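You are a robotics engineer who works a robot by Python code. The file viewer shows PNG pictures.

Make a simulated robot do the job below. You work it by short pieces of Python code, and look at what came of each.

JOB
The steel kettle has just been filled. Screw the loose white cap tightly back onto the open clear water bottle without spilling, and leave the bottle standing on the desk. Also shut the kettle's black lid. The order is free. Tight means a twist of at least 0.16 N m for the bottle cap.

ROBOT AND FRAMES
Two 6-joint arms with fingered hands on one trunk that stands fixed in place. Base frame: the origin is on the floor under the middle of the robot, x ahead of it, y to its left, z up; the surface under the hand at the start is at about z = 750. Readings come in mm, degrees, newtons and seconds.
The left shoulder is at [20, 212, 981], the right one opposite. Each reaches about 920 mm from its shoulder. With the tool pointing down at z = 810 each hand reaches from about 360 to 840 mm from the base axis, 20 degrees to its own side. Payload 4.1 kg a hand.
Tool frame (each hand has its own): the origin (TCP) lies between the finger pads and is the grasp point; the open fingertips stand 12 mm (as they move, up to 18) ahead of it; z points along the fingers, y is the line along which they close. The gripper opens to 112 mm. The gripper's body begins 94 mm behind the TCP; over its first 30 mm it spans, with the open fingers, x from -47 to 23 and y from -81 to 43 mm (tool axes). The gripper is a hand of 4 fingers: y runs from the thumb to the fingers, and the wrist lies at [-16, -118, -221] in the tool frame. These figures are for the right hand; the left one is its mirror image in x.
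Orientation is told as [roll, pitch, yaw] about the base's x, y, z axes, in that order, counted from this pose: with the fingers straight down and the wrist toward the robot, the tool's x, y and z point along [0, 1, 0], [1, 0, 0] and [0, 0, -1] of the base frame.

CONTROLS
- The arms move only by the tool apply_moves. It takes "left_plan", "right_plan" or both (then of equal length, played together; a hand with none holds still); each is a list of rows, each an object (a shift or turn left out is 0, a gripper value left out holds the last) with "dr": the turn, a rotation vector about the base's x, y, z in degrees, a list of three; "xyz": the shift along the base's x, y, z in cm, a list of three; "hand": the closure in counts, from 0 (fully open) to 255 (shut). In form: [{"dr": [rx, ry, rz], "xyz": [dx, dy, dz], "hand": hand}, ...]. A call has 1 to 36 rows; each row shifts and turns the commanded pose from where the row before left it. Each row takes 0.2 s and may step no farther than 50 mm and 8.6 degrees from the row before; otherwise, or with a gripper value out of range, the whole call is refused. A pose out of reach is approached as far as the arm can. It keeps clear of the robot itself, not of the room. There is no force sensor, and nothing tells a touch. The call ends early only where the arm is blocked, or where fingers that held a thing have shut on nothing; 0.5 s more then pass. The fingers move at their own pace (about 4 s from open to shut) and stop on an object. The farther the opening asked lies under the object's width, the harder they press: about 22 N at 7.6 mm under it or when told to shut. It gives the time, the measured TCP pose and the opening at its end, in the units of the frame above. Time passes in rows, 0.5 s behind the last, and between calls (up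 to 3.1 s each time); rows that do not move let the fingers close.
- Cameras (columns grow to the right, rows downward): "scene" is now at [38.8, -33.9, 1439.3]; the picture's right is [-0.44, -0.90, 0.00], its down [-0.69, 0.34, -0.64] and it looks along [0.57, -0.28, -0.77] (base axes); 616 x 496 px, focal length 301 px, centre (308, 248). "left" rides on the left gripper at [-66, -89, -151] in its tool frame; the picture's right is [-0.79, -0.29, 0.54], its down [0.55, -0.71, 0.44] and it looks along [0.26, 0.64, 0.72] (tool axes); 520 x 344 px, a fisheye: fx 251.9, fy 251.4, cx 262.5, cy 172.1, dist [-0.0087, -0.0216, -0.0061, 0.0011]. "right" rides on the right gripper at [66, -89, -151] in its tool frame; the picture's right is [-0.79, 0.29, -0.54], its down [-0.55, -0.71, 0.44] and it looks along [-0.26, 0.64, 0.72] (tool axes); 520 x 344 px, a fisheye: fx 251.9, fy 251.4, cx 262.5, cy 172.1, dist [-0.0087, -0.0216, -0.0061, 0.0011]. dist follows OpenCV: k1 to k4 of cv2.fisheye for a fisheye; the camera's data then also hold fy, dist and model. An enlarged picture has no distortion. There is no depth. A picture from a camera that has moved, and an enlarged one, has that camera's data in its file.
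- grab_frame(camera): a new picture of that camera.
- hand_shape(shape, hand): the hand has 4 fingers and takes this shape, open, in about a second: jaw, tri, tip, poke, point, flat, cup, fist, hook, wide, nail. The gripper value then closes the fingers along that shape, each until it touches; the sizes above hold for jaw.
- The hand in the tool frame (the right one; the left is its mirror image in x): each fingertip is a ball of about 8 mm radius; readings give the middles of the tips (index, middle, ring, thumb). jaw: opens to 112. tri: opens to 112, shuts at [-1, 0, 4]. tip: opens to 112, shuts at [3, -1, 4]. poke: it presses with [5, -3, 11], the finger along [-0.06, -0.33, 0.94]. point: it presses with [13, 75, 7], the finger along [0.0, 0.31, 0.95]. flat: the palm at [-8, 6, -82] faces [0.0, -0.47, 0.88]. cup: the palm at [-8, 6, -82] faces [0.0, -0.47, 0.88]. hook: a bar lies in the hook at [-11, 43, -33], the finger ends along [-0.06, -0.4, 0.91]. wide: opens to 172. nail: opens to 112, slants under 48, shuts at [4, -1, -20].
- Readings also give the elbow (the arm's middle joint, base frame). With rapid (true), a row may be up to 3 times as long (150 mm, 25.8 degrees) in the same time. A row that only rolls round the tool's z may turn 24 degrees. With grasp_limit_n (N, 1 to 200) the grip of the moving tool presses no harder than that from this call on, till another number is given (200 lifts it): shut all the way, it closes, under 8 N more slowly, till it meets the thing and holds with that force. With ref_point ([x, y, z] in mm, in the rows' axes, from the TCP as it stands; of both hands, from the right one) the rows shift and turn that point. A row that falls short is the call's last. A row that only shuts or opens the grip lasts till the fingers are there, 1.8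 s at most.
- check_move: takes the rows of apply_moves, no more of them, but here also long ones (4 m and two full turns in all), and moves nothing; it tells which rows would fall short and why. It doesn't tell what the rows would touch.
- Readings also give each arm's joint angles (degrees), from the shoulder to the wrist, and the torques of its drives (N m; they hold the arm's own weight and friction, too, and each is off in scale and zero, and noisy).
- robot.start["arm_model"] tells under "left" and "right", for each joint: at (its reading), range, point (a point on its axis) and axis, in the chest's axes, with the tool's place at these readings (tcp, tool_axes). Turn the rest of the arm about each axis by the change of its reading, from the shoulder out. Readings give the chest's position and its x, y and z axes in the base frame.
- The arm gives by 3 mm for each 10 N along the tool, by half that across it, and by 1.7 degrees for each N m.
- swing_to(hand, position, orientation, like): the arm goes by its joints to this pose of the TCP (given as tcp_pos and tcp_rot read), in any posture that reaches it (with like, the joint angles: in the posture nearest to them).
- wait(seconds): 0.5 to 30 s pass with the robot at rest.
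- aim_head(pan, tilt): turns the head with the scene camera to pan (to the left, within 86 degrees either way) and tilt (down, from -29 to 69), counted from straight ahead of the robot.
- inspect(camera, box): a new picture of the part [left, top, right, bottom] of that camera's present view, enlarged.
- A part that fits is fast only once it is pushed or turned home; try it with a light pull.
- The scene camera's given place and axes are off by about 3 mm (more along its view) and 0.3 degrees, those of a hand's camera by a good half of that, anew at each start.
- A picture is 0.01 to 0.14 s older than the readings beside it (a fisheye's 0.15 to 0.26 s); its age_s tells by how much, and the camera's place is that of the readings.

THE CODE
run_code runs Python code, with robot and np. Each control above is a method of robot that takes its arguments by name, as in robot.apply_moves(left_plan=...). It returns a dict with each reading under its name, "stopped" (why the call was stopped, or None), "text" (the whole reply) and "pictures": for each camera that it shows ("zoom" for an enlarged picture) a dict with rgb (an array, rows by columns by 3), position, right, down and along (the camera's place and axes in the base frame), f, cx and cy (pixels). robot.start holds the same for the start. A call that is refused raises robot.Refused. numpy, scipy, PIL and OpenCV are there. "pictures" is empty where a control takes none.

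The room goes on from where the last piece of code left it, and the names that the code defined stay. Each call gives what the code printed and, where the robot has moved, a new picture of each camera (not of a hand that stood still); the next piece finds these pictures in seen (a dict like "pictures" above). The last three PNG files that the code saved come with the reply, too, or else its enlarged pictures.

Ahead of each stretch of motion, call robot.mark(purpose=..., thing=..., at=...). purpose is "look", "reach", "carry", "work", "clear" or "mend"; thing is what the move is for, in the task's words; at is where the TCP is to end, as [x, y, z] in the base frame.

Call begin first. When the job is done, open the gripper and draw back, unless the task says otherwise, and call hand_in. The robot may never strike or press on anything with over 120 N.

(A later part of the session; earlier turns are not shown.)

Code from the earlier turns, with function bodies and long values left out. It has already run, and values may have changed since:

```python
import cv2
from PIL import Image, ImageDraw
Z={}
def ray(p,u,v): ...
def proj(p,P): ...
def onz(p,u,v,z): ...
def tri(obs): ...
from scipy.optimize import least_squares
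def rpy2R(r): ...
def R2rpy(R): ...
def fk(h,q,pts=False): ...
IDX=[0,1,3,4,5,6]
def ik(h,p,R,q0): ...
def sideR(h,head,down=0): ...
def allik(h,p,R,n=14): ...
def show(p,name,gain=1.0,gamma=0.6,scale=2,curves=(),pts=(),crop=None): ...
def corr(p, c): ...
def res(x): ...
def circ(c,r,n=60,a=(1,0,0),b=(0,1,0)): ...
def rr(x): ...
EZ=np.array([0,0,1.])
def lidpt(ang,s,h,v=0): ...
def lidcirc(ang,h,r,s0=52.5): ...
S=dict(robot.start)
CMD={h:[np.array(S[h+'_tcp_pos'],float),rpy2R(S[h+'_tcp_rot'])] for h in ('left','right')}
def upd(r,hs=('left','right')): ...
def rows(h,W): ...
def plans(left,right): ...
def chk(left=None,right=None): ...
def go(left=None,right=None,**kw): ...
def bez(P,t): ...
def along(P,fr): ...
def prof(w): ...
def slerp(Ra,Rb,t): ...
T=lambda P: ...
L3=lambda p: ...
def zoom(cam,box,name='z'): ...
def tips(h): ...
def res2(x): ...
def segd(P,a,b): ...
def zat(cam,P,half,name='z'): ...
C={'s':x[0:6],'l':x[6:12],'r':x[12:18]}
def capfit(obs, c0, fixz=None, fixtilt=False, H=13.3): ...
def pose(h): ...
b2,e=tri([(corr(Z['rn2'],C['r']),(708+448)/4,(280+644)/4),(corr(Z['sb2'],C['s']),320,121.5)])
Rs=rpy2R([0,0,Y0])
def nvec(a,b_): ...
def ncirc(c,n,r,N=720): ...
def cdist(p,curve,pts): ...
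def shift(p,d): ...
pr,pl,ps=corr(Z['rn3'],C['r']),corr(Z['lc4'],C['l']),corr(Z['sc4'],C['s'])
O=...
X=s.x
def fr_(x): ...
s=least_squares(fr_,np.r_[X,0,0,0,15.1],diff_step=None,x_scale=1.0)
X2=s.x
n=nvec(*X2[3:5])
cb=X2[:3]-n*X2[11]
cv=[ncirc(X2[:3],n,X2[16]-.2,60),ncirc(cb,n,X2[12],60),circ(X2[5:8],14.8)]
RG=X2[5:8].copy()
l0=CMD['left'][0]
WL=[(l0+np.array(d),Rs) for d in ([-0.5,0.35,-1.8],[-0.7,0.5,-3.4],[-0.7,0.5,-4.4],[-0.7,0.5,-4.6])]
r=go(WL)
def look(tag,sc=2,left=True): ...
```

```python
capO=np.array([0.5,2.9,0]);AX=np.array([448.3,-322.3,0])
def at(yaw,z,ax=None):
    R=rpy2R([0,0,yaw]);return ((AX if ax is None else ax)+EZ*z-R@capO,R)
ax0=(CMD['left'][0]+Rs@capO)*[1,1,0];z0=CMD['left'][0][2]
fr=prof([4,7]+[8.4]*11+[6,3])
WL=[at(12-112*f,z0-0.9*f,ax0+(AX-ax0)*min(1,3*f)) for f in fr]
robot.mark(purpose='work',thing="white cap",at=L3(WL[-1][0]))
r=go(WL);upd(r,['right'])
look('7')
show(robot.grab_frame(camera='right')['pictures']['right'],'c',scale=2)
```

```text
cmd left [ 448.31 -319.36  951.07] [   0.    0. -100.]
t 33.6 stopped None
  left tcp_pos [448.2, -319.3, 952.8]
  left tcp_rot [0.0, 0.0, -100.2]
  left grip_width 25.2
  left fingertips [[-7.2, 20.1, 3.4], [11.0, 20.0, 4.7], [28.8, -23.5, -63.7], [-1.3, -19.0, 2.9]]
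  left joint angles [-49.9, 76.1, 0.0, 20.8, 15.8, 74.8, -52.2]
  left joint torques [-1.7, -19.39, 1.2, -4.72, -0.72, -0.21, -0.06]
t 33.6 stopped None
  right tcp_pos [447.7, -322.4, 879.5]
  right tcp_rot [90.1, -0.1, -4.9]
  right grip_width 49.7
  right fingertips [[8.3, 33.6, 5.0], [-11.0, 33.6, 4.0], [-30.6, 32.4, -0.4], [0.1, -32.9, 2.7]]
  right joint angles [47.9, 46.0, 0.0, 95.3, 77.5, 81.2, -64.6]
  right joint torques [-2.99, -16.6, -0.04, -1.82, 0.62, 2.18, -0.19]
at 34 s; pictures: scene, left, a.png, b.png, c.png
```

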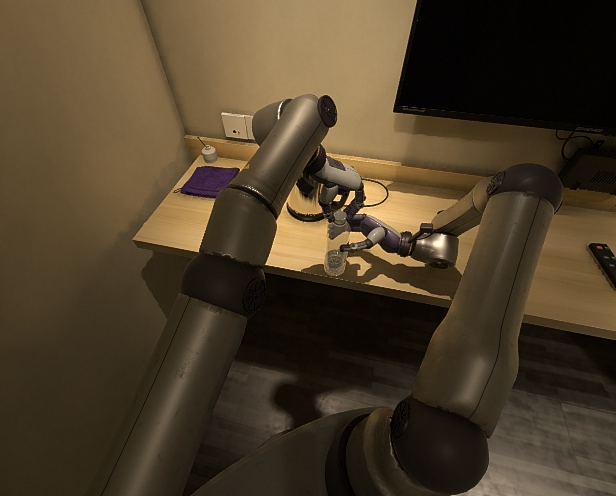

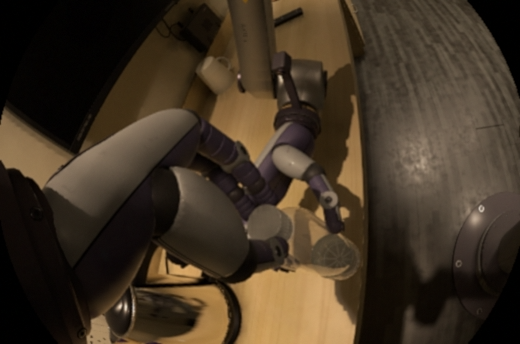

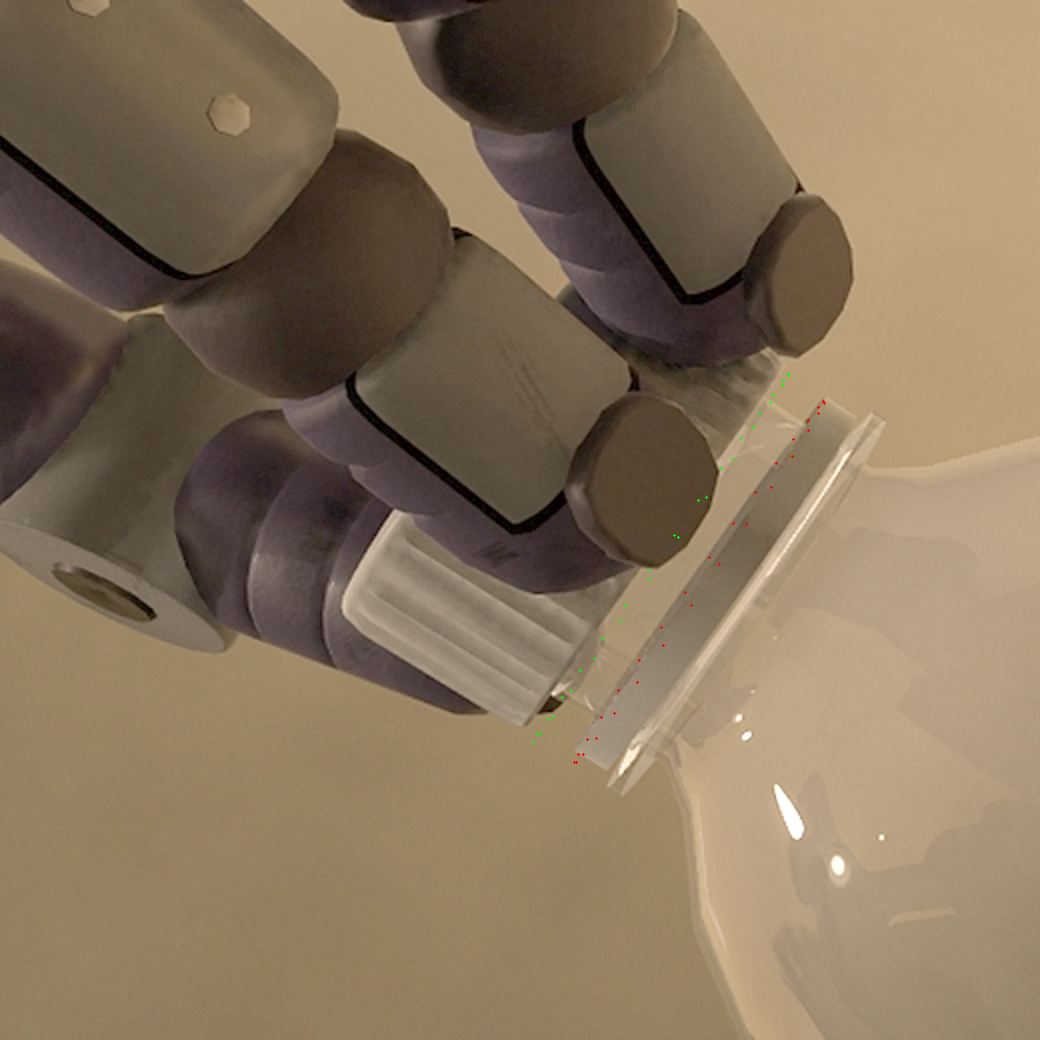

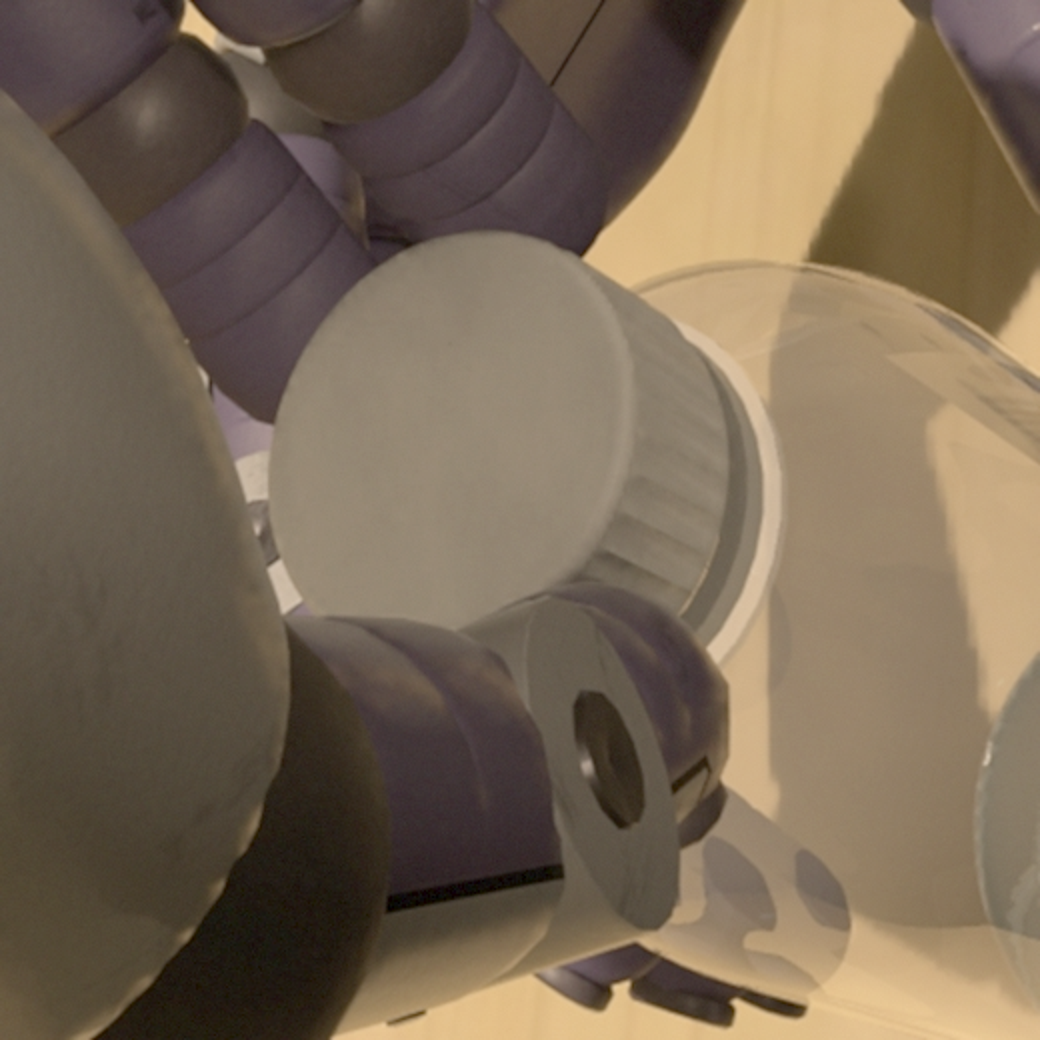

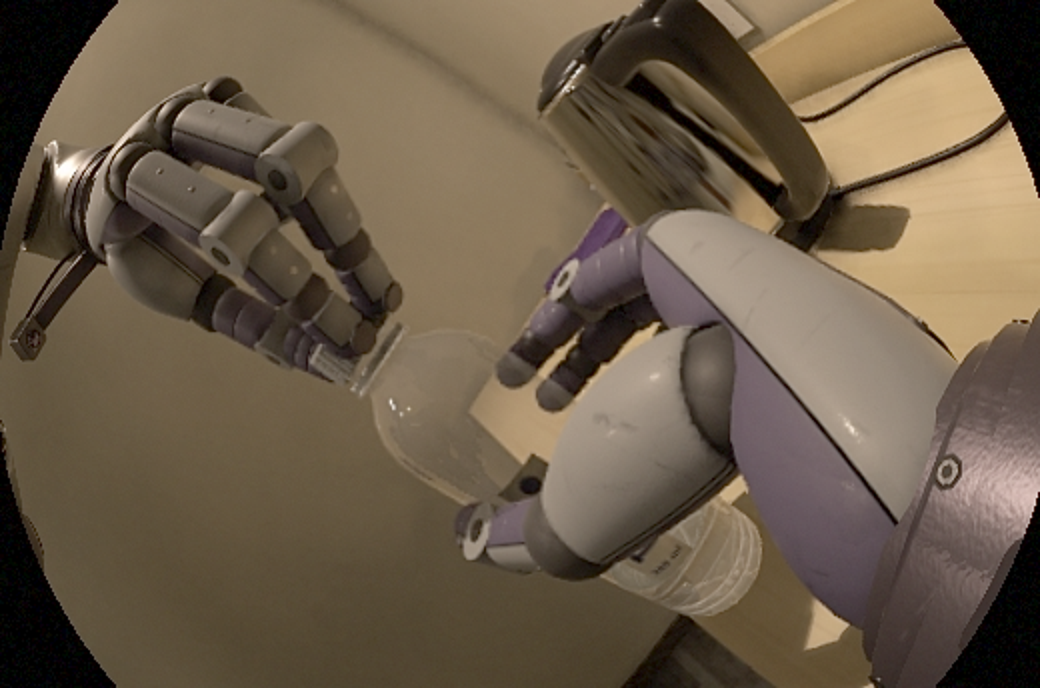

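```python
def regrip(z,y1=16,lim=12):
    p,R=CMD['left'];y0=R2rpy(R)[2]
    robot.mark(purpose='reach',thing="white cap",at=L3(at(y1,z)[0]))
    mid=AX+EZ*z;end=at(y1,z)[0];tot=y1-y0
    W=[(p,R,157),((p+mid)/2,rpy2R([0,0,y0+4])),(mid,rpy2R([0,0,y0+12]))]
    k=int(np.ceil((tot-24)/16))
    for i in range(k): W.append((mid,rpy2R([0,0,y0+12+(tot-24)*(i+1)/k])))
    W+=[((mid+end)/2,rpy2R([0,0,y1-4])),(end,rpy2R([0,0,y1]),168),(end,rpy2R([0,0,y1]),255)]
    return go(W,grasp_limit_n=lim)
def twist(y1=-100,extra=0.4,**kw):
    p,R=CMD['left'];y0=R2rpy(R)[2];tot=y0-y1
    k=int(np.ceil((tot-20)/8.4));fr=prof([4,7]+[(tot-20)/k]*k+[6,3])
    W=[at(y0-tot*f,p[2]-(2.7*tot/360+extra)*f) for f in fr]
    robot.mark(purpose='work',thing="white cap",at=L3(W[-1][0]))
    r=go(W,**kw);upd(r,['right']);return r
zoom('right',[235,210,385,320],'lab7')
r=regrip(951.2)
zoom('left',[225,183,315,273],'ln8a')
assert 22<r['left_grip_width']<30 and not r['stopped']
r=twist()
look('8',1)
def diff(a,b_,name,sc=1):
    A=np.dstack([Z[a]['rgb'][...,1],Z[b_]['rgb'][...,1],Z[b_]['rgb'][...,1]])
    im=Image.fromarray((255*(A/255.)**0.55).astype(np.uint8));im.resize((im.width*sc,im.height*sc)).save(name+'.png')
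zoom('right',[235,210,385,320],'lab8');diff('lab7','lab8','c')
```

```text
cmd left [ 445.65 -323.58  951.2 ] [ 0.  0. 16.]
t 38.7 stopped None
  left tcp_pos [446.1, -323.2, 951.8]
  left tcp_rot [-0.1, 0.0, 15.6]
  left grip_width 25.8
  left fingertips [[-8.6, 19.0, 4.7], [11.0, 20.0, 4.7], [27.3, -22.1, -53.2], [-1.2, -20.6, 3.4]]
  left joint angles [-66.0, 77.5, 0.0, 39.3, -45.6, 79.8, 90.3]
  left joint torques [-2.36, -24.12, 1.06, -6.22, -1.69, 0.03, 0.07]
cmd left [ 448.31 -319.36  949.93] [   0.    0. -100.]
t 42.4 stopped None
  left tcp_pos [448.8, -319.7, 951.2]
  left tcp_rot [0.2, -0.1, -100.2]
  left grip_width 24.7
  left fingertips [[-8.6, 19.0, 4.7], [10.3, 18.6, 4.4], [27.6, -23.8, -62.9], [-1.2, -20.6, 3.4]]
  left joint angles [-49.9, 75.5, 0.0, 22.8, 15.9, 73.4, -52.8]
  left joint torques [-2.58, -22.32, 1.12, -6.47, -0.65, -0.53, -0.01]
t 42.4 stopped None
  right tcp_pos [447.6, -322.2, 879.4]
  right tcp_rot [90.1, 0.0, -4.9]
  right grip_width 50.2
  right fingertips [[9.6, 33.8, 5.6], [-11.0, 34.1, 2.8], [-30.6, 32.4, -0.4], [1.4, -33.0, 3.5]]
  right joint angles [47.9, 45.9, 0.0, 95.5, 77.5, 81.2, -64.6]
  right joint torques [-3.16, -16.7, -0.06, -1.72, 0.53, 2.4, -0.18]
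at 42 s; pictures: scene, left, a.png, b.png, c.png
```

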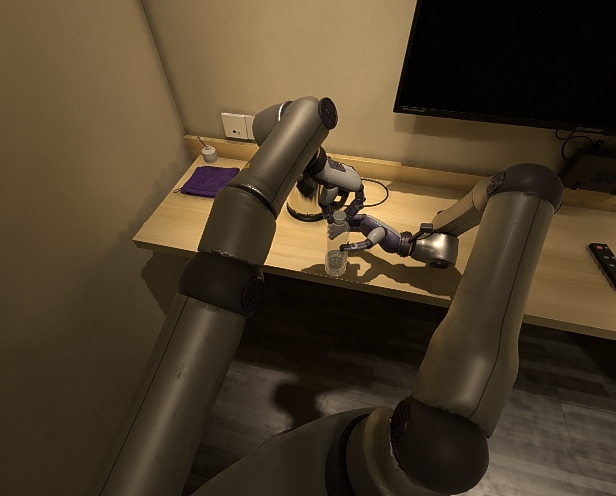

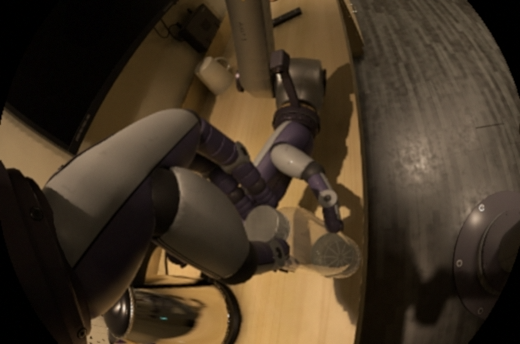

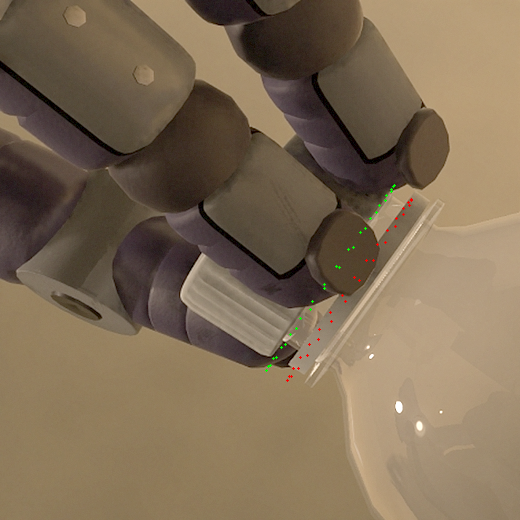

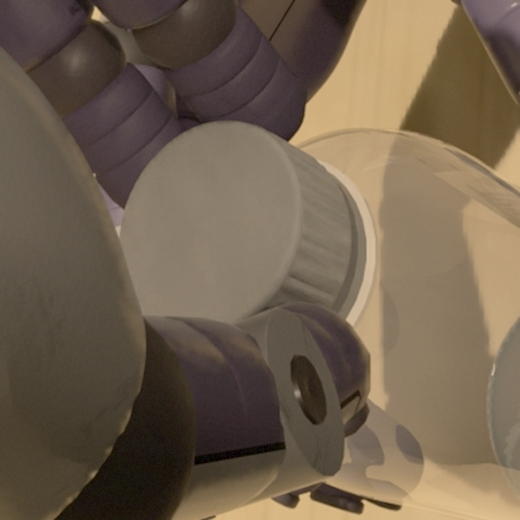

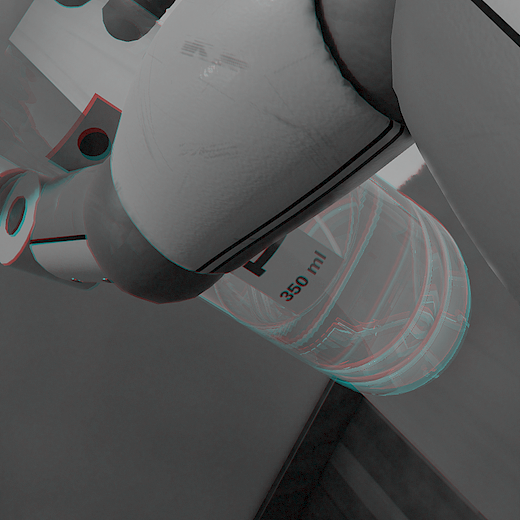

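```python
capO=np.array([0.5,1.3,0])
r=regrip(950.9)
look('9a',1);Image.open('a.png').save('c.png')
assert 22<r['left_grip_width']<30 and not r['stopped']
r=twist(extra=0.1)
look('9',1,False);zoom('left',[225,183,315,273],'ln9')
zoom('right',[235,210,385,320],'lab9');diff('lab7','lab9','b')
```

```text
cmd left [ 447.19 -323.14  950.9 ] [ 0.  0. 16.]
t 47.5 stopped None
  left tcp_pos [447.8, -321.9, 950.9]
  left tcp_rot [-0.2, 0.1, 16.0]
  left grip_width 23.4
  left fingertips [[-8.1, 18.8, 5.3], [10.3, 18.6, 4.4], [27.1, -24.4, -53.8], [0.1, -20.2, 3.1]]
  left joint angles [-65.8, 77.4, 0.0, 39.4, -45.7, 79.8, 90.6]
  left joint torques [-1.82, -24.63, 1.09, -6.38, -2.09, -0.05, 0.1]
cmd left [ 448.03 -320.93  949.93] [   0.    0. -100.]
t 51.4 stopped None
  left tcp_pos [448.9, -322.1, 950.3]
  left tcp_rot [0.1, 0.1, -100.4]
  left grip_width 23.3
  left fingertips [[-8.0, 18.9, 4.0], [10.3, 18.6, 4.4], [27.0, -25.1, -63.1], [-0.4, -20.3, 2.9]]
  left joint angles [-49.9, 76.6, 0.0, 20.6, 15.9, 74.6, -52.5]
  left joint torques [-3.16, -23.3, 1.12, -6.1, -0.48, -0.93, -0.04]
t 51.4 stopped None
  right tcp_pos [447.6, -322.4, 879.5]
  right tcp_rot [90.1, 0.0, -4.9]
  right grip_width 49.9
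  right fingertips [[8.8, 34.5, 5.2], [-10.9, 34.3, 3.8], [-31.2, 34.4, 0.4], [0.3, -34.1, 2.7]]
  right joint angles [48.0, 45.9, 0.0, 95.4, 77.5, 81.2, -64.5]
  right joint torques [-3.17, -16.5, -0.09, -1.73, 0.08, 2.27, -0.21]
at 51 s; pictures: scene, c.png, a.png, b.png
```

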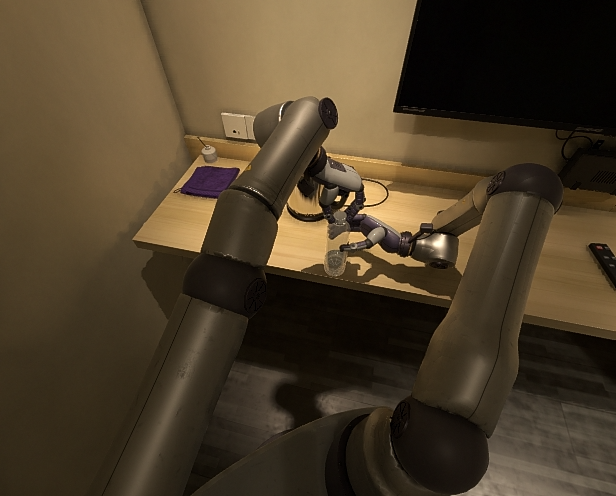

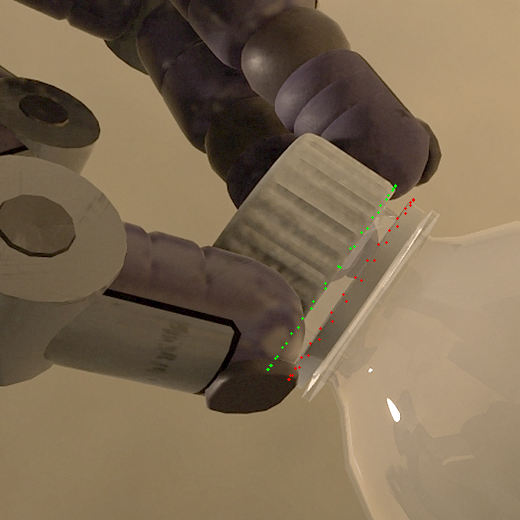

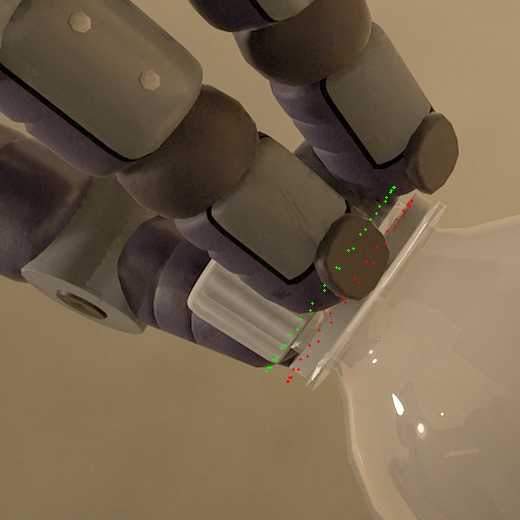

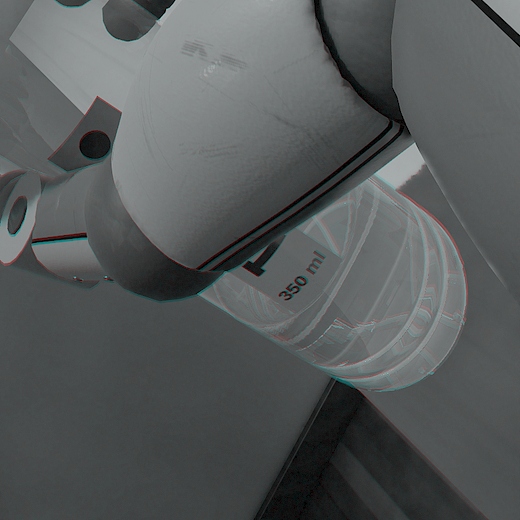

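```python
HIST={9:dict(S)}
capO=np.array([0.5,1.3,0])
r=regrip(950.4,lim=15)
look('10a',1);Image.open('a.png').save('c.png')
assert 20<r['left_grip_width']<30 and not r['stopped']
r=twist(extra=0.2);HIST[10]=dict(S)
look('10',1,False);zoom('left',[225,183,315,273],'ln10')
zoom('right',[235,210,385,320],'lab10');diff('lab9','lab10','b')
```

```text
cmd left [ 447.19 -323.14  950.4 ] [ 0.  0. 16.]
t 56.5 stopped None
  left tcp_pos [447.6, -323.7, 949.3]
  left tcp_rot [-0.3, 0.0, 15.5]
  left grip_width 24.1
  left fingertips [[-8.0, 18.9, 4.0], [10.3, 18.6, 4.4], [26.5, -24.3, -54.1], [0.4, -19.7, 2.9]]
  left joint angles [-65.9, 77.0, 0.0, 40.7, -45.7, 78.9, 91.0]
  left joint torques [-2.47, -24.8, 1.17, -6.39, -1.83, -0.07, 0.13]
cmd left [ 448.03 -320.93  949.33] [   0.    0. -100.]
t 60.2 stopped None
  left tcp_pos [448.0, -321.3, 949.7]
  left tcp_rot [0.2, 0.0, -99.9]
  left grip_width 22.9
  left fingertips [[-8.2, 18.6, 4.8], [10.2, 18.2, 4.2], [28.1, -23.9, -63.1], [-3.6, -20.3, 4.2]]
  left joint angles [-49.9, 75.6, 0.0, 23.1, 15.8, 72.9, -52.5]
  left joint torques [-3.13, -23.85, 1.25, -6.98, -0.29, -0.42, -0.11]
t 60.2 stopped None
  right tcp_pos [447.7, -322.3, 879.5]
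  right tcp_rot [90.1, -0.1, -5.3]
  right grip_width 49.7
  right fingertips [[9.4, 32.5, 5.4], [-11.2, 32.7, 3.2], [-30.9, 32.8, 0.4], [-0.1, -33.2, 2.9]]
  right joint angles [48.0, 45.8, 0.0, 95.7, 77.8, 81.1, -64.9]
  right joint torques [-3.2, -16.67, -0.07, -1.72, 0.43, 1.89, -0.18]
at 60 s; pictures: scene, c.png, a.png, b.png
```

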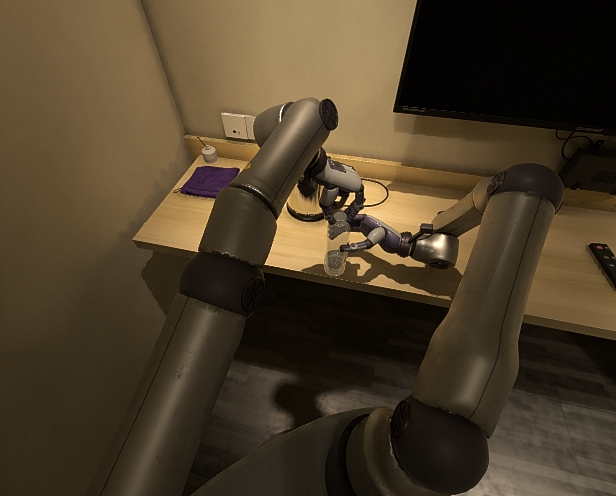

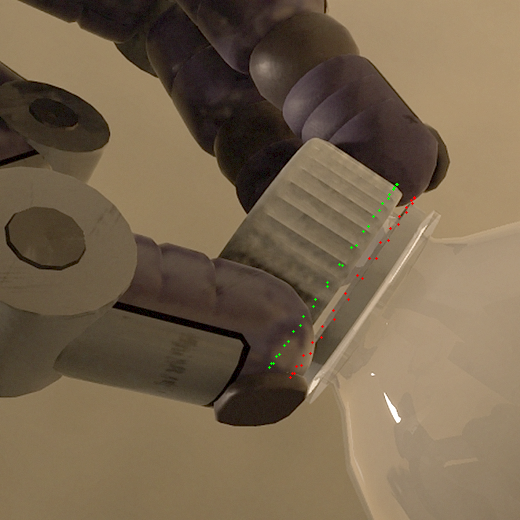

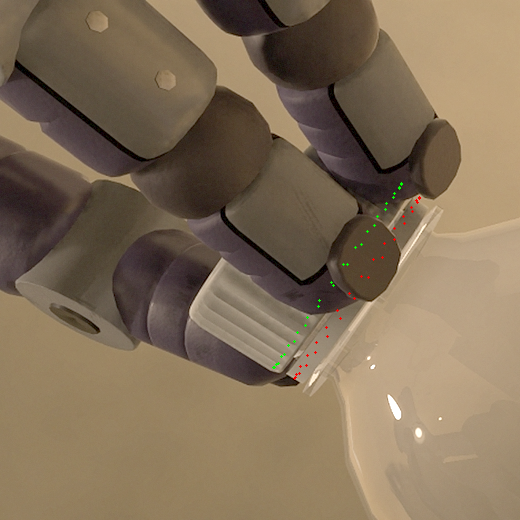

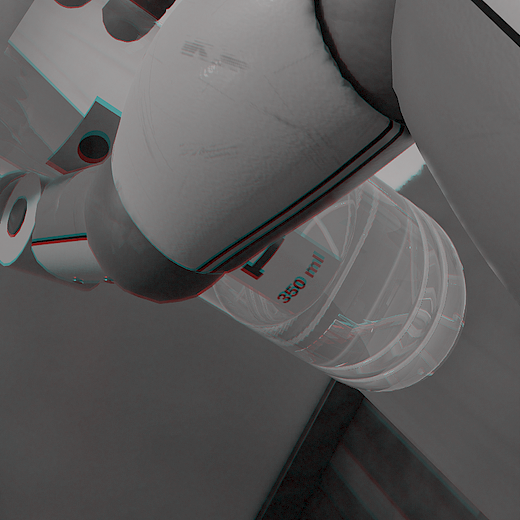

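```python
def enh(p,crop=None,sc=1,g=0.6):
    a=p['rgb'].astype(float)
    if crop: a=a[crop[1]:crop[3],crop[0]:crop[2]]
    a=np.clip(a/np.percentile(a,97),0,1)**g
    im=Image.fromarray((255*a).astype(np.uint8));return im.resize((int(im.width*sc),int(im.height*sc)),Image.BICUBIC)
def row(ims,name):
    W_=sum(i.width for i in ims);o=Image.new('RGB',(W_,max(i.height for i in ims)));x_=0
    for i in ims:o.paste(i,(x_,0));x_+=i.width
    o.save(name+'.png')
row([enh(Z[k],(250,120,390,330),2.6,1.0) for k in ('ln9a','ln9','ln10a','ln10')],'a')
row([enh(Z[k],(230,290,350,410),3) for k in ('rn7','rn8','rn9','rn10')],'b')
show(zoom('scene',[322,202,358,238]),'c',gain=1.5,scale=2)
def jac(h,q):
    T_,R_,P,A=fk(h,q,True)
    return np.array([np.r_[np.cross(A[i],(T_-P[i])/1000),A[i]] for i in IDX])
for h in ('left','right'):
    J=jac(h,HIST[10][h+'_joint angles']);d=(np.array(HIST[10][h+'_joint torques'])-HIST[9][h+'_joint torques'])[IDX]
    print(h,d,np.linalg.solve(J,d),'Mz row',np.linalg.inv(J)[5])
```

```text
left [ 0.03 -0.55 -0.88  0.19  0.51 -0.07] [ 16.91 -14.09   8.02   3.93   4.08  -2.97] Mz row [-0.11 -1.22  2.84 -0.26 -2.06  0.56]
right [-0.03 -0.17  0.01  0.35 -0.38  0.03] [ 0.44  1.01  0.55 -0.24  0.24 -0.46] Mz row [-0.27  0.24 -0.96 -0.82  0.41  0.89]
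at 60 s; pictures: a.png, b.png, c.png
```

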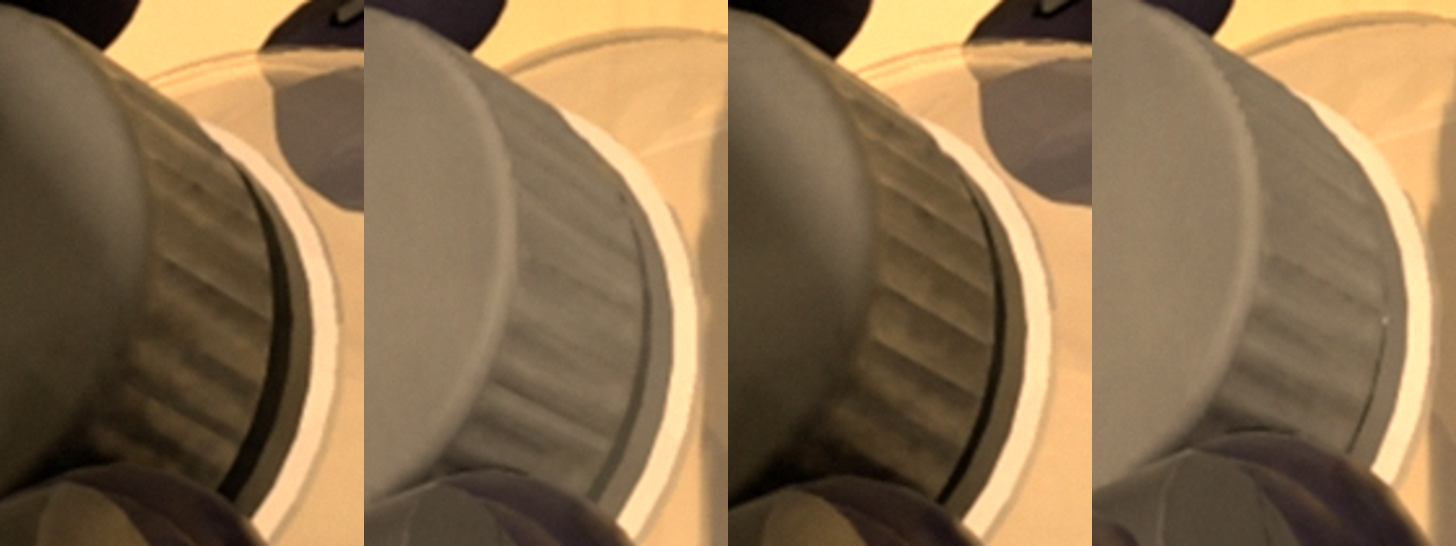

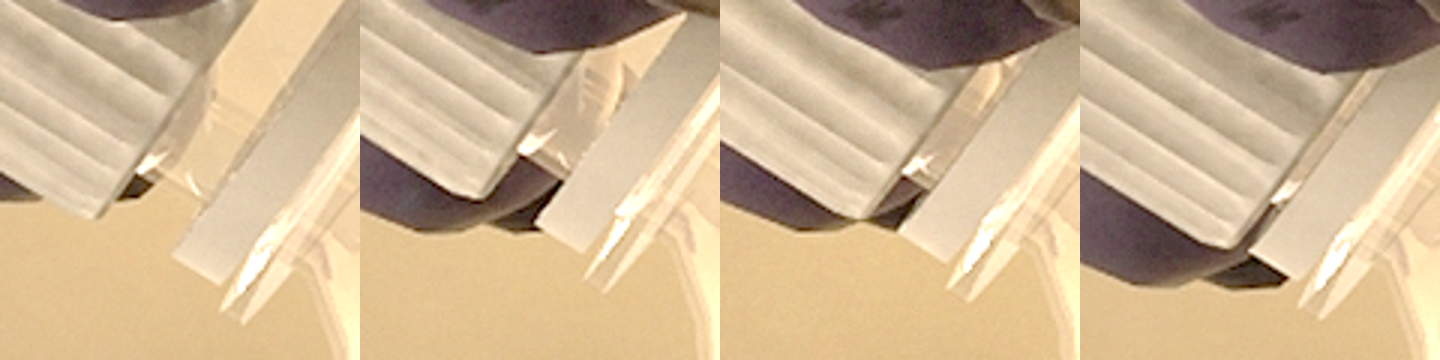

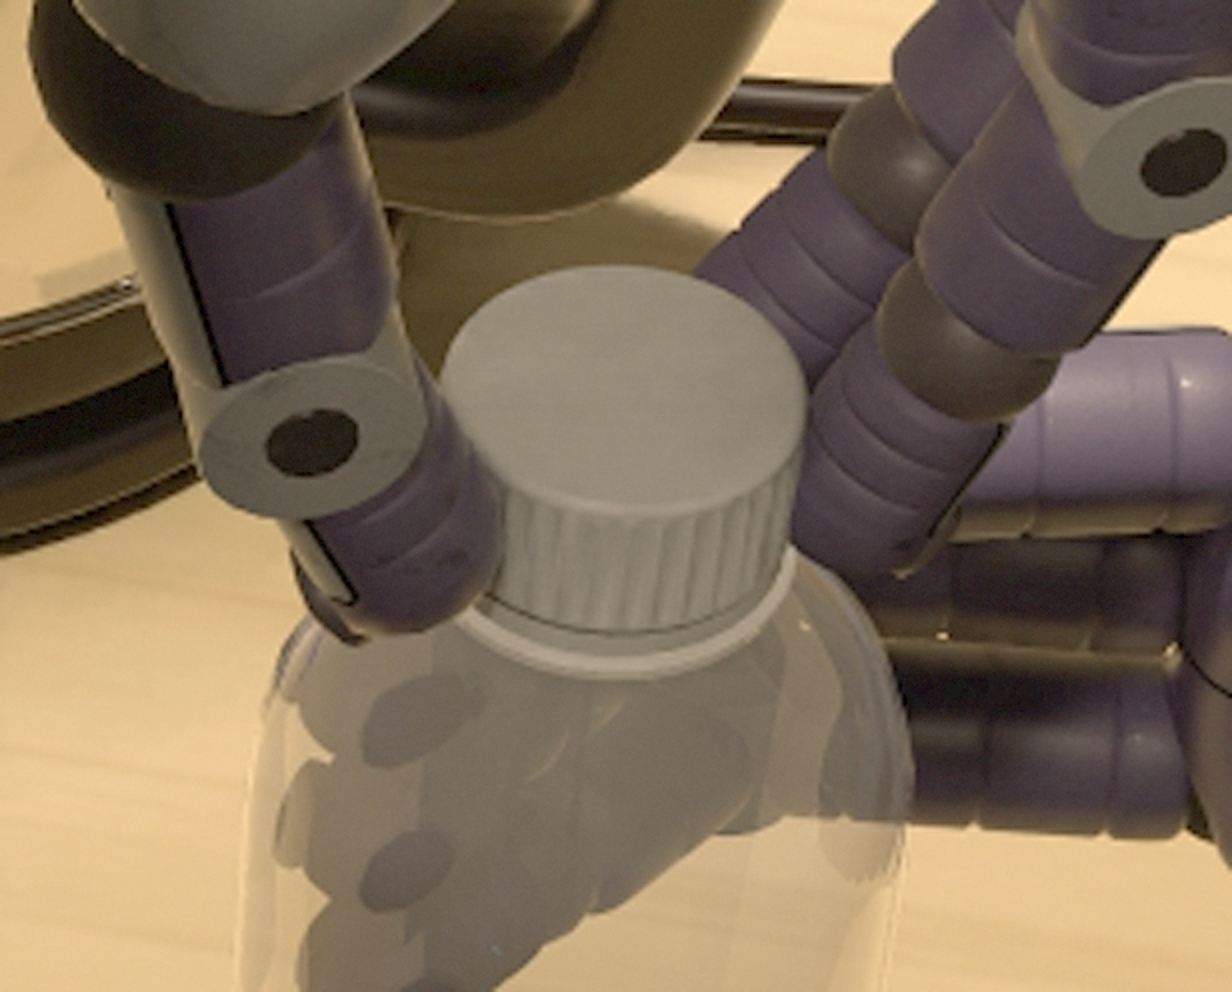

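```python
capO=np.array([0.3,1.0,0])
r=regrip(950.4,y1=-42,lim=22);upd(r,['right'])
look('11a',1);zoom('right',[235,210,385,320],'lab11a')
assert 18<r['left_grip_width']<30 and not r['stopped']
z=CMD['left'][0][2]
WL=[at(y,z-0.3*(i+1)/6) for i,y in enumerate((-46,-52,-59,-66,-72,-76))]
robot.mark(purpose='work',thing="white cap",at=L3(WL[-1][0]))
r=go(WL);upd(r,['right']);HIST[11]=dict(S)
look('11',1);zoom('right',[235,210,385,320],'lab11')
row([enh(Z[k],(150,100,470,420),2) for k in ('rn11a','rn11')],'a')
row([enh(Z[k],(100,80,420,400),2) for k in ('ln11a','ln11')],'b')
diff('lab11a','lab11','c')
```

```text
cmd left [ 447.36 -321.85  950.4 ] [  0.   0. -42.]
t 64.8 stopped None
  left tcp_pos [447.5, -322.4, 949.5]
  left tcp_rot [0.0, -0.1, -42.5]
  left grip_width 19.2
  left fingertips [[-7.2, 18.1, 4.2], [10.2, 18.2, 4.2], [26.7, -22.9, -53.9], [0.0, -20.9, 4.0]]
  left joint angles [-58.7, 58.5, 0.0, 74.4, -37.0, 32.6, 40.5]
  left joint torques [-1.99, -21.31, 1.04, -6.64, -1.22, -0.61, 0.03]
t 64.8 stopped None
  right tcp_pos [447.4, -322.1, 879.5]
  right tcp_rot [90.0, 0.0, -4.8]
  right grip_width 49.7
  right fingertips [[9.4, 32.5, 5.4], [-11.2, 32.7, 3.2], [-30.9, 32.8, 0.4], [-0.1, -33.2, 2.9]]
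  right joint angles [47.9, 45.9, 0.0, 95.4, 77.5, 81.2, -64.7]
  right joint torques [-2.99, -16.58, -0.15, -2.12, 0.95, 1.8, -0.15]
cmd left [ 447.77 -321.4   950.1 ] [  0.   0. -76.]
t 67.2 stopped None
  left tcp_pos [447.2, -322.5, 950.1]
  left tcp_rot [0.1, 0.0, -75.6]
  left grip_width 18.6
  left fingertips [[-7.2, 18.1, 4.2], [10.2, 18.2, 4.2], [28.2, -24.2, -63.4], [-3.3, -20.5, 3.4]]
  left joint angles [-53.5, 62.9, 0.0, 54.5, 3.5, 44.6, -25.9]
  left joint torques [-2.94, -23.77, 1.06, -7.51, -0.94, -0.91, -0.15]
t 67.2 stopped None
  right tcp_pos [447.8, -322.3, 879.4]
  right tcp_rot [90.1, -0.1, -5.5]
  right grip_width 50.1
  right fingertips [[8.3, 32.6, 4.2], [-11.2, 32.7, 3.2], [-30.9, 32.8, 0.4], [0.5, -33.4, 3.4]]
  right joint angles [48.1, 45.8, 0.0, 95.9, 77.9, 81.0, -65.0]
  right joint torques [-3.21, -16.73, -0.13, -1.95, 0.35, 2.05, -0.12]
at 67 s; pictures: scene, left, a.png, b.png, c.png
```

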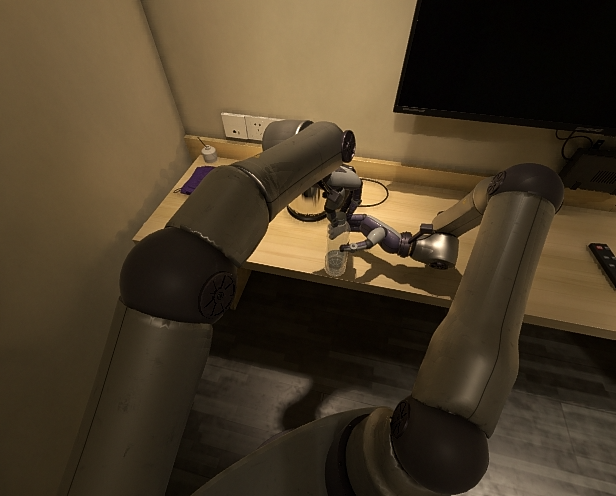

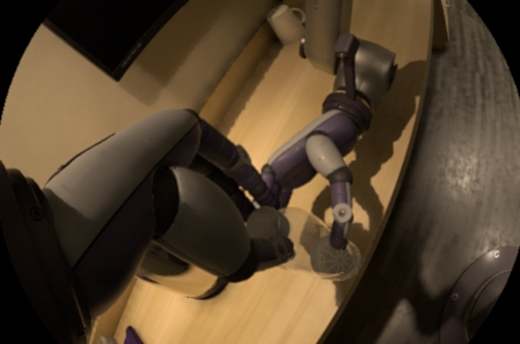

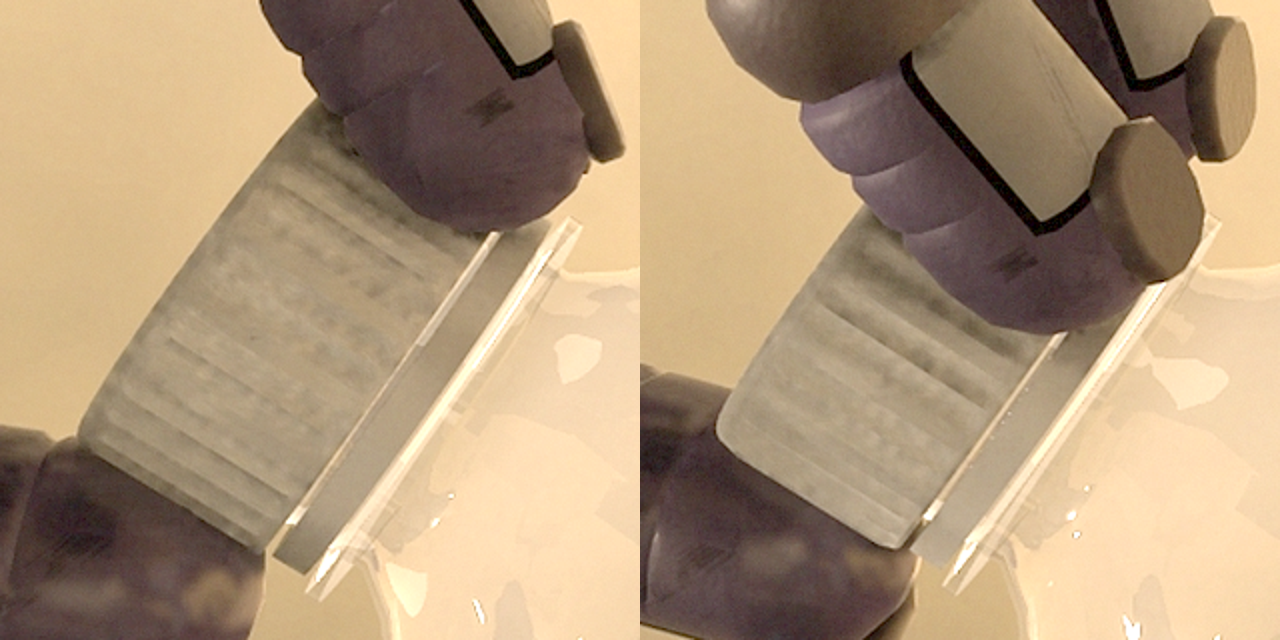

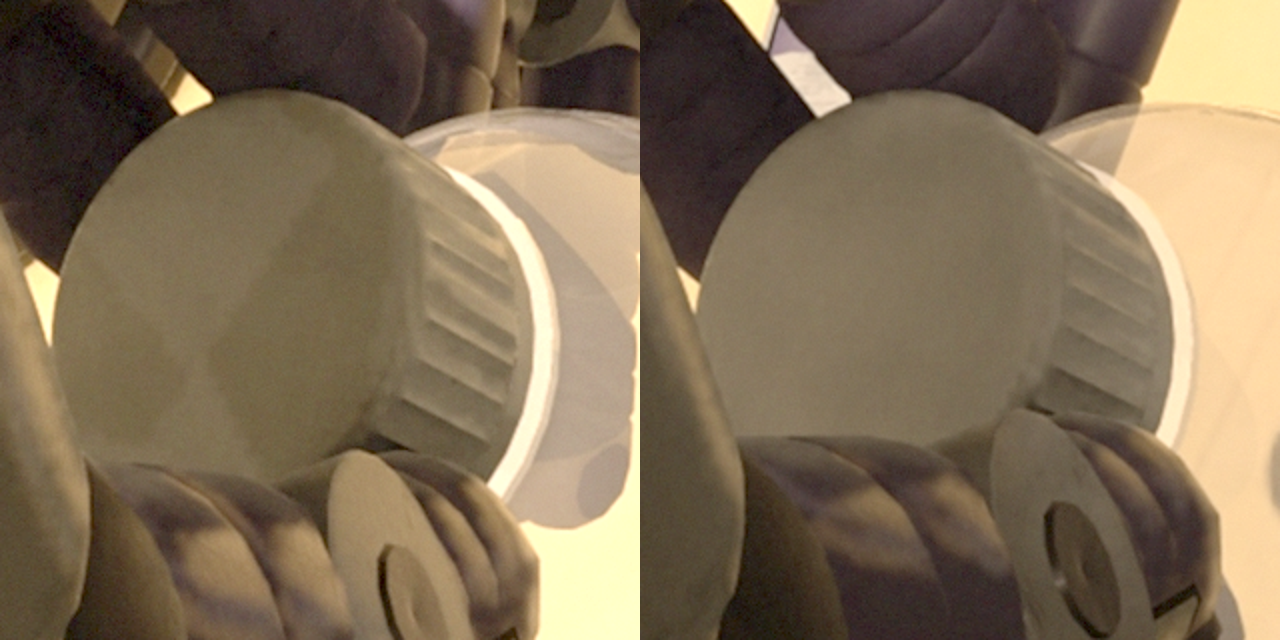

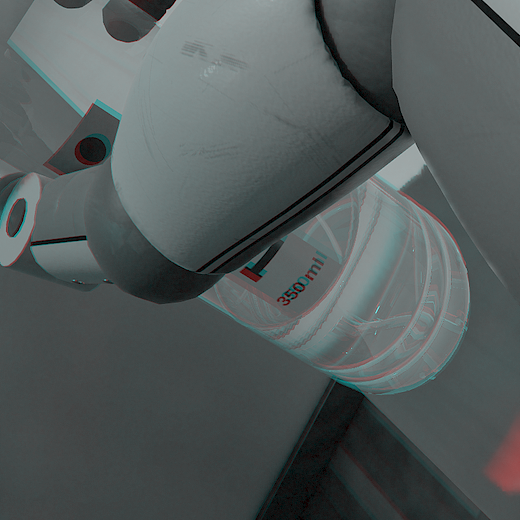

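```python
def unwrap(k,ctr,r=15.0):
    p=corr(Z[k],C['r']);th=np.radians(np.arange(165,305,0.25));zz=np.arange(16,-5,-0.06)
    TH,ZZ=np.meshgrid(th,zz);P=np.stack([ctr[0]+r*np.cos(TH),ctr[1]+r*np.sin(TH),ctr[2]+ZZ],-1).reshape(-1,3)
    uv=proj(p,P).reshape(*TH.shape,2).astype(np.float32)
    return cv2.remap(p['rgb'],uv[...,0],uv[...,1],cv2.INTER_CUBIC)
def ctr_of(k,a,b_):
    p=corr(Z[k],C['r']);o,d1=ray(p,*a);o,d2=ray(p,*b_);d=(d1+d2)/np.linalg.norm(d1+d2);return o+d*((RG-o)@d)+EZ*3.3
c1=ctr_of('rn11a',(150+575/2,100+221/2),(150+312/2,100+597/2));c2=ctr_of('rn11',(150+575/2,100+219/2),(150+310/2,100+594/2))
u1,u2=unwrap('rn11a',c1),unwrap('rn11',c2)
def st(u):
    g=u.mean(2);m=np.median(g[60:220,100:330]);return Image.fromarray(np.clip((g/m-0.55)/0.9*255,0,255).astype(np.uint8)).convert('RGB')
o=Image.new('RGB',(u1.shape[1],2*u1.shape[0]));o.paste(st(u1),(0,0));o.paste(st(u2),(0,u1.shape[0]));o.resize((o.width*3//2,o.height*3//2)).save('a.png')
show(zoom('right',[150,150,215,215]),'b',gain=1.8,pts=tips('left'))
print(tips('left'),c2)
```

```text
[[ 444.73 -341.82  945.89]
 [ 461.61 -337.59  945.92]
 [ 468.39 -292.07 1013.55]
 [ 438.91 -303.46  946.69]] [ 449.5  -321.76  937.  ]
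at 67 s; pictures: a.png, b.png
```

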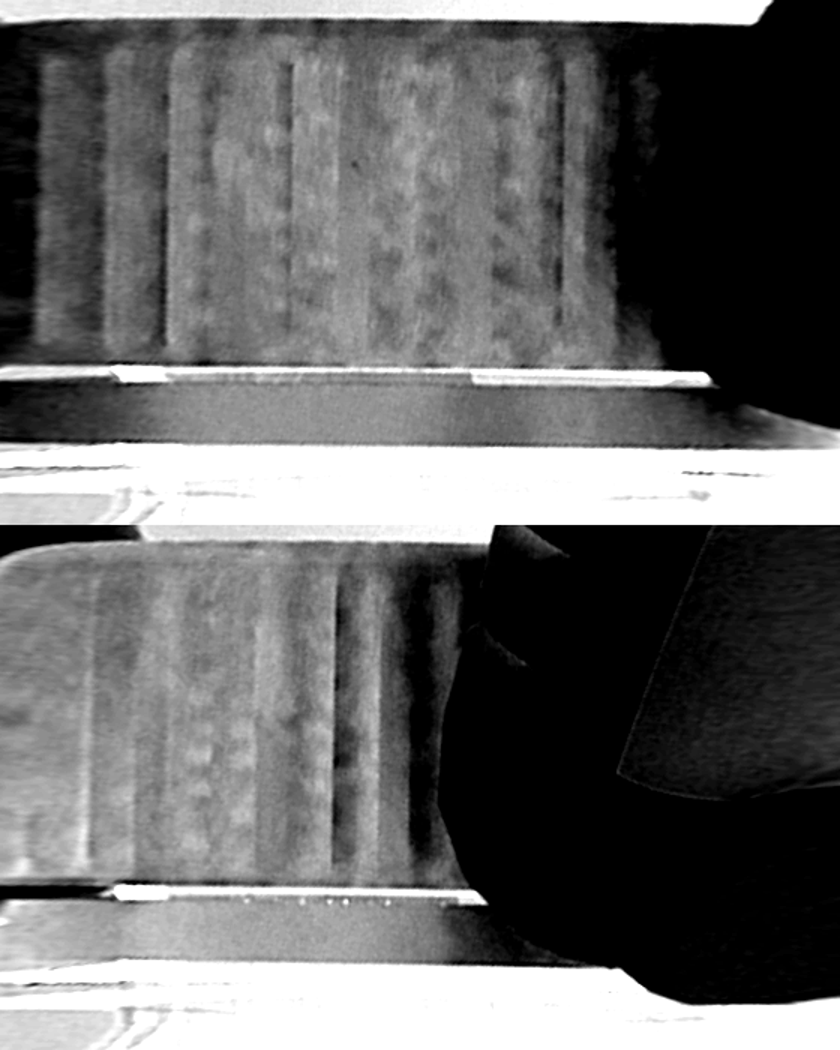

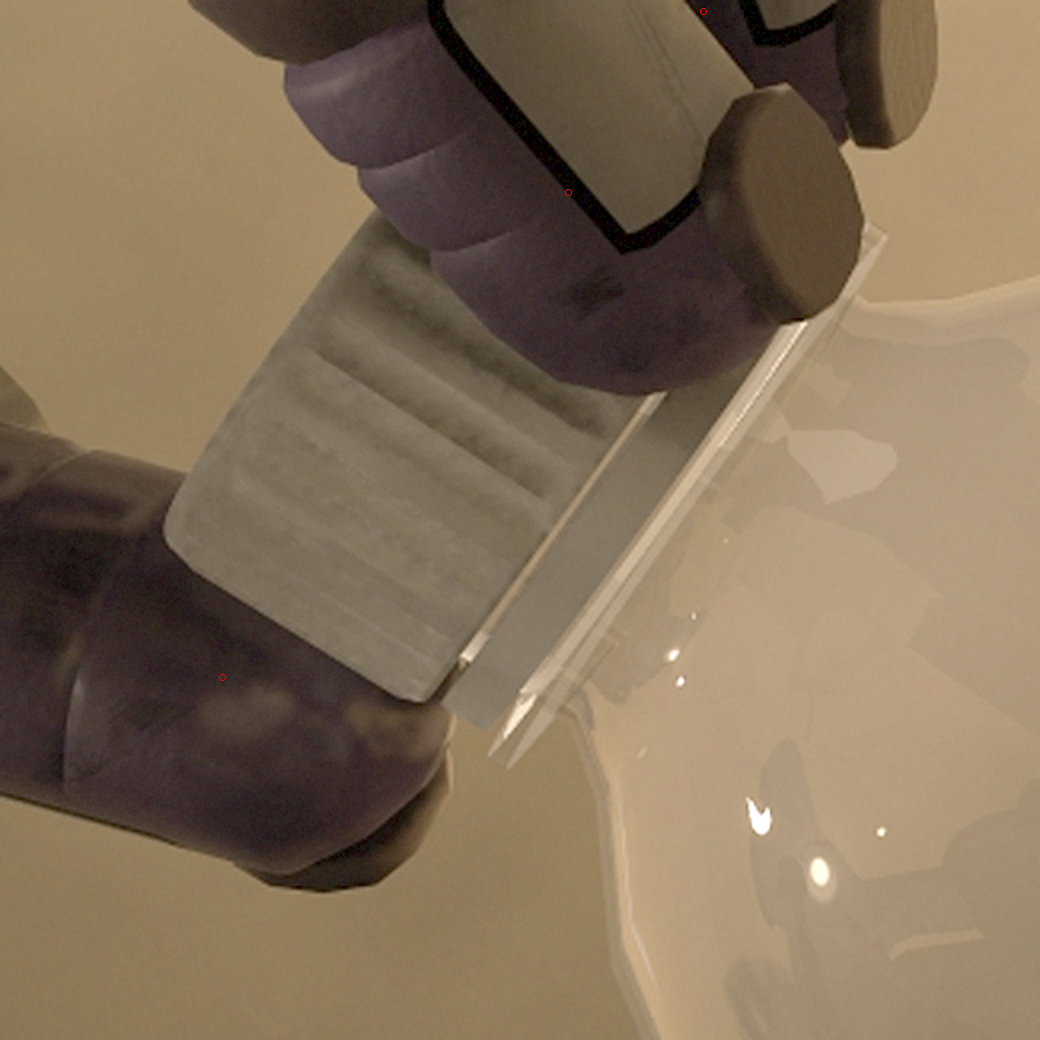

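```python
def width(u,c0,c1_):
    g=u[:,c0:c1_].mean((1,2));i=225+np.argmax(g[225:265]);lo=(g[i-22:i-14].mean()+g[i+14:i+22].mean())/2;h=(g[i]+lo)/2
    a=i
    while g[a]>h:a-=1
    b_=i
    while g[b_]>h:b_+=1
    return round(0.06*((b_-(h-g[b_])/(g[b_-1]-g[b_]))-(a+(h-g[a])/(g[a+1]-g[a]))),3)
for cols in ((85,105),(120,160),(170,220)):
    print(cols,width(u1,*cols),width(u2,*cols))
o=Image.new('RGB',(1200,800))
for i,u in enumerate((u1,u2)): o.paste(Image.fromarray(np.clip(u[215:315,40:340]*3.0,0,255).astype(np.uint8)).resize((1200,400),Image.BICUBIC),(0,400*i))
o.save('a.png')
```

```text
(85, 105) 0.562 0.469
(120, 160) 0.232 0.263
(170, 220) 0.192 0.244
at 67 s; pictures: a.png
```

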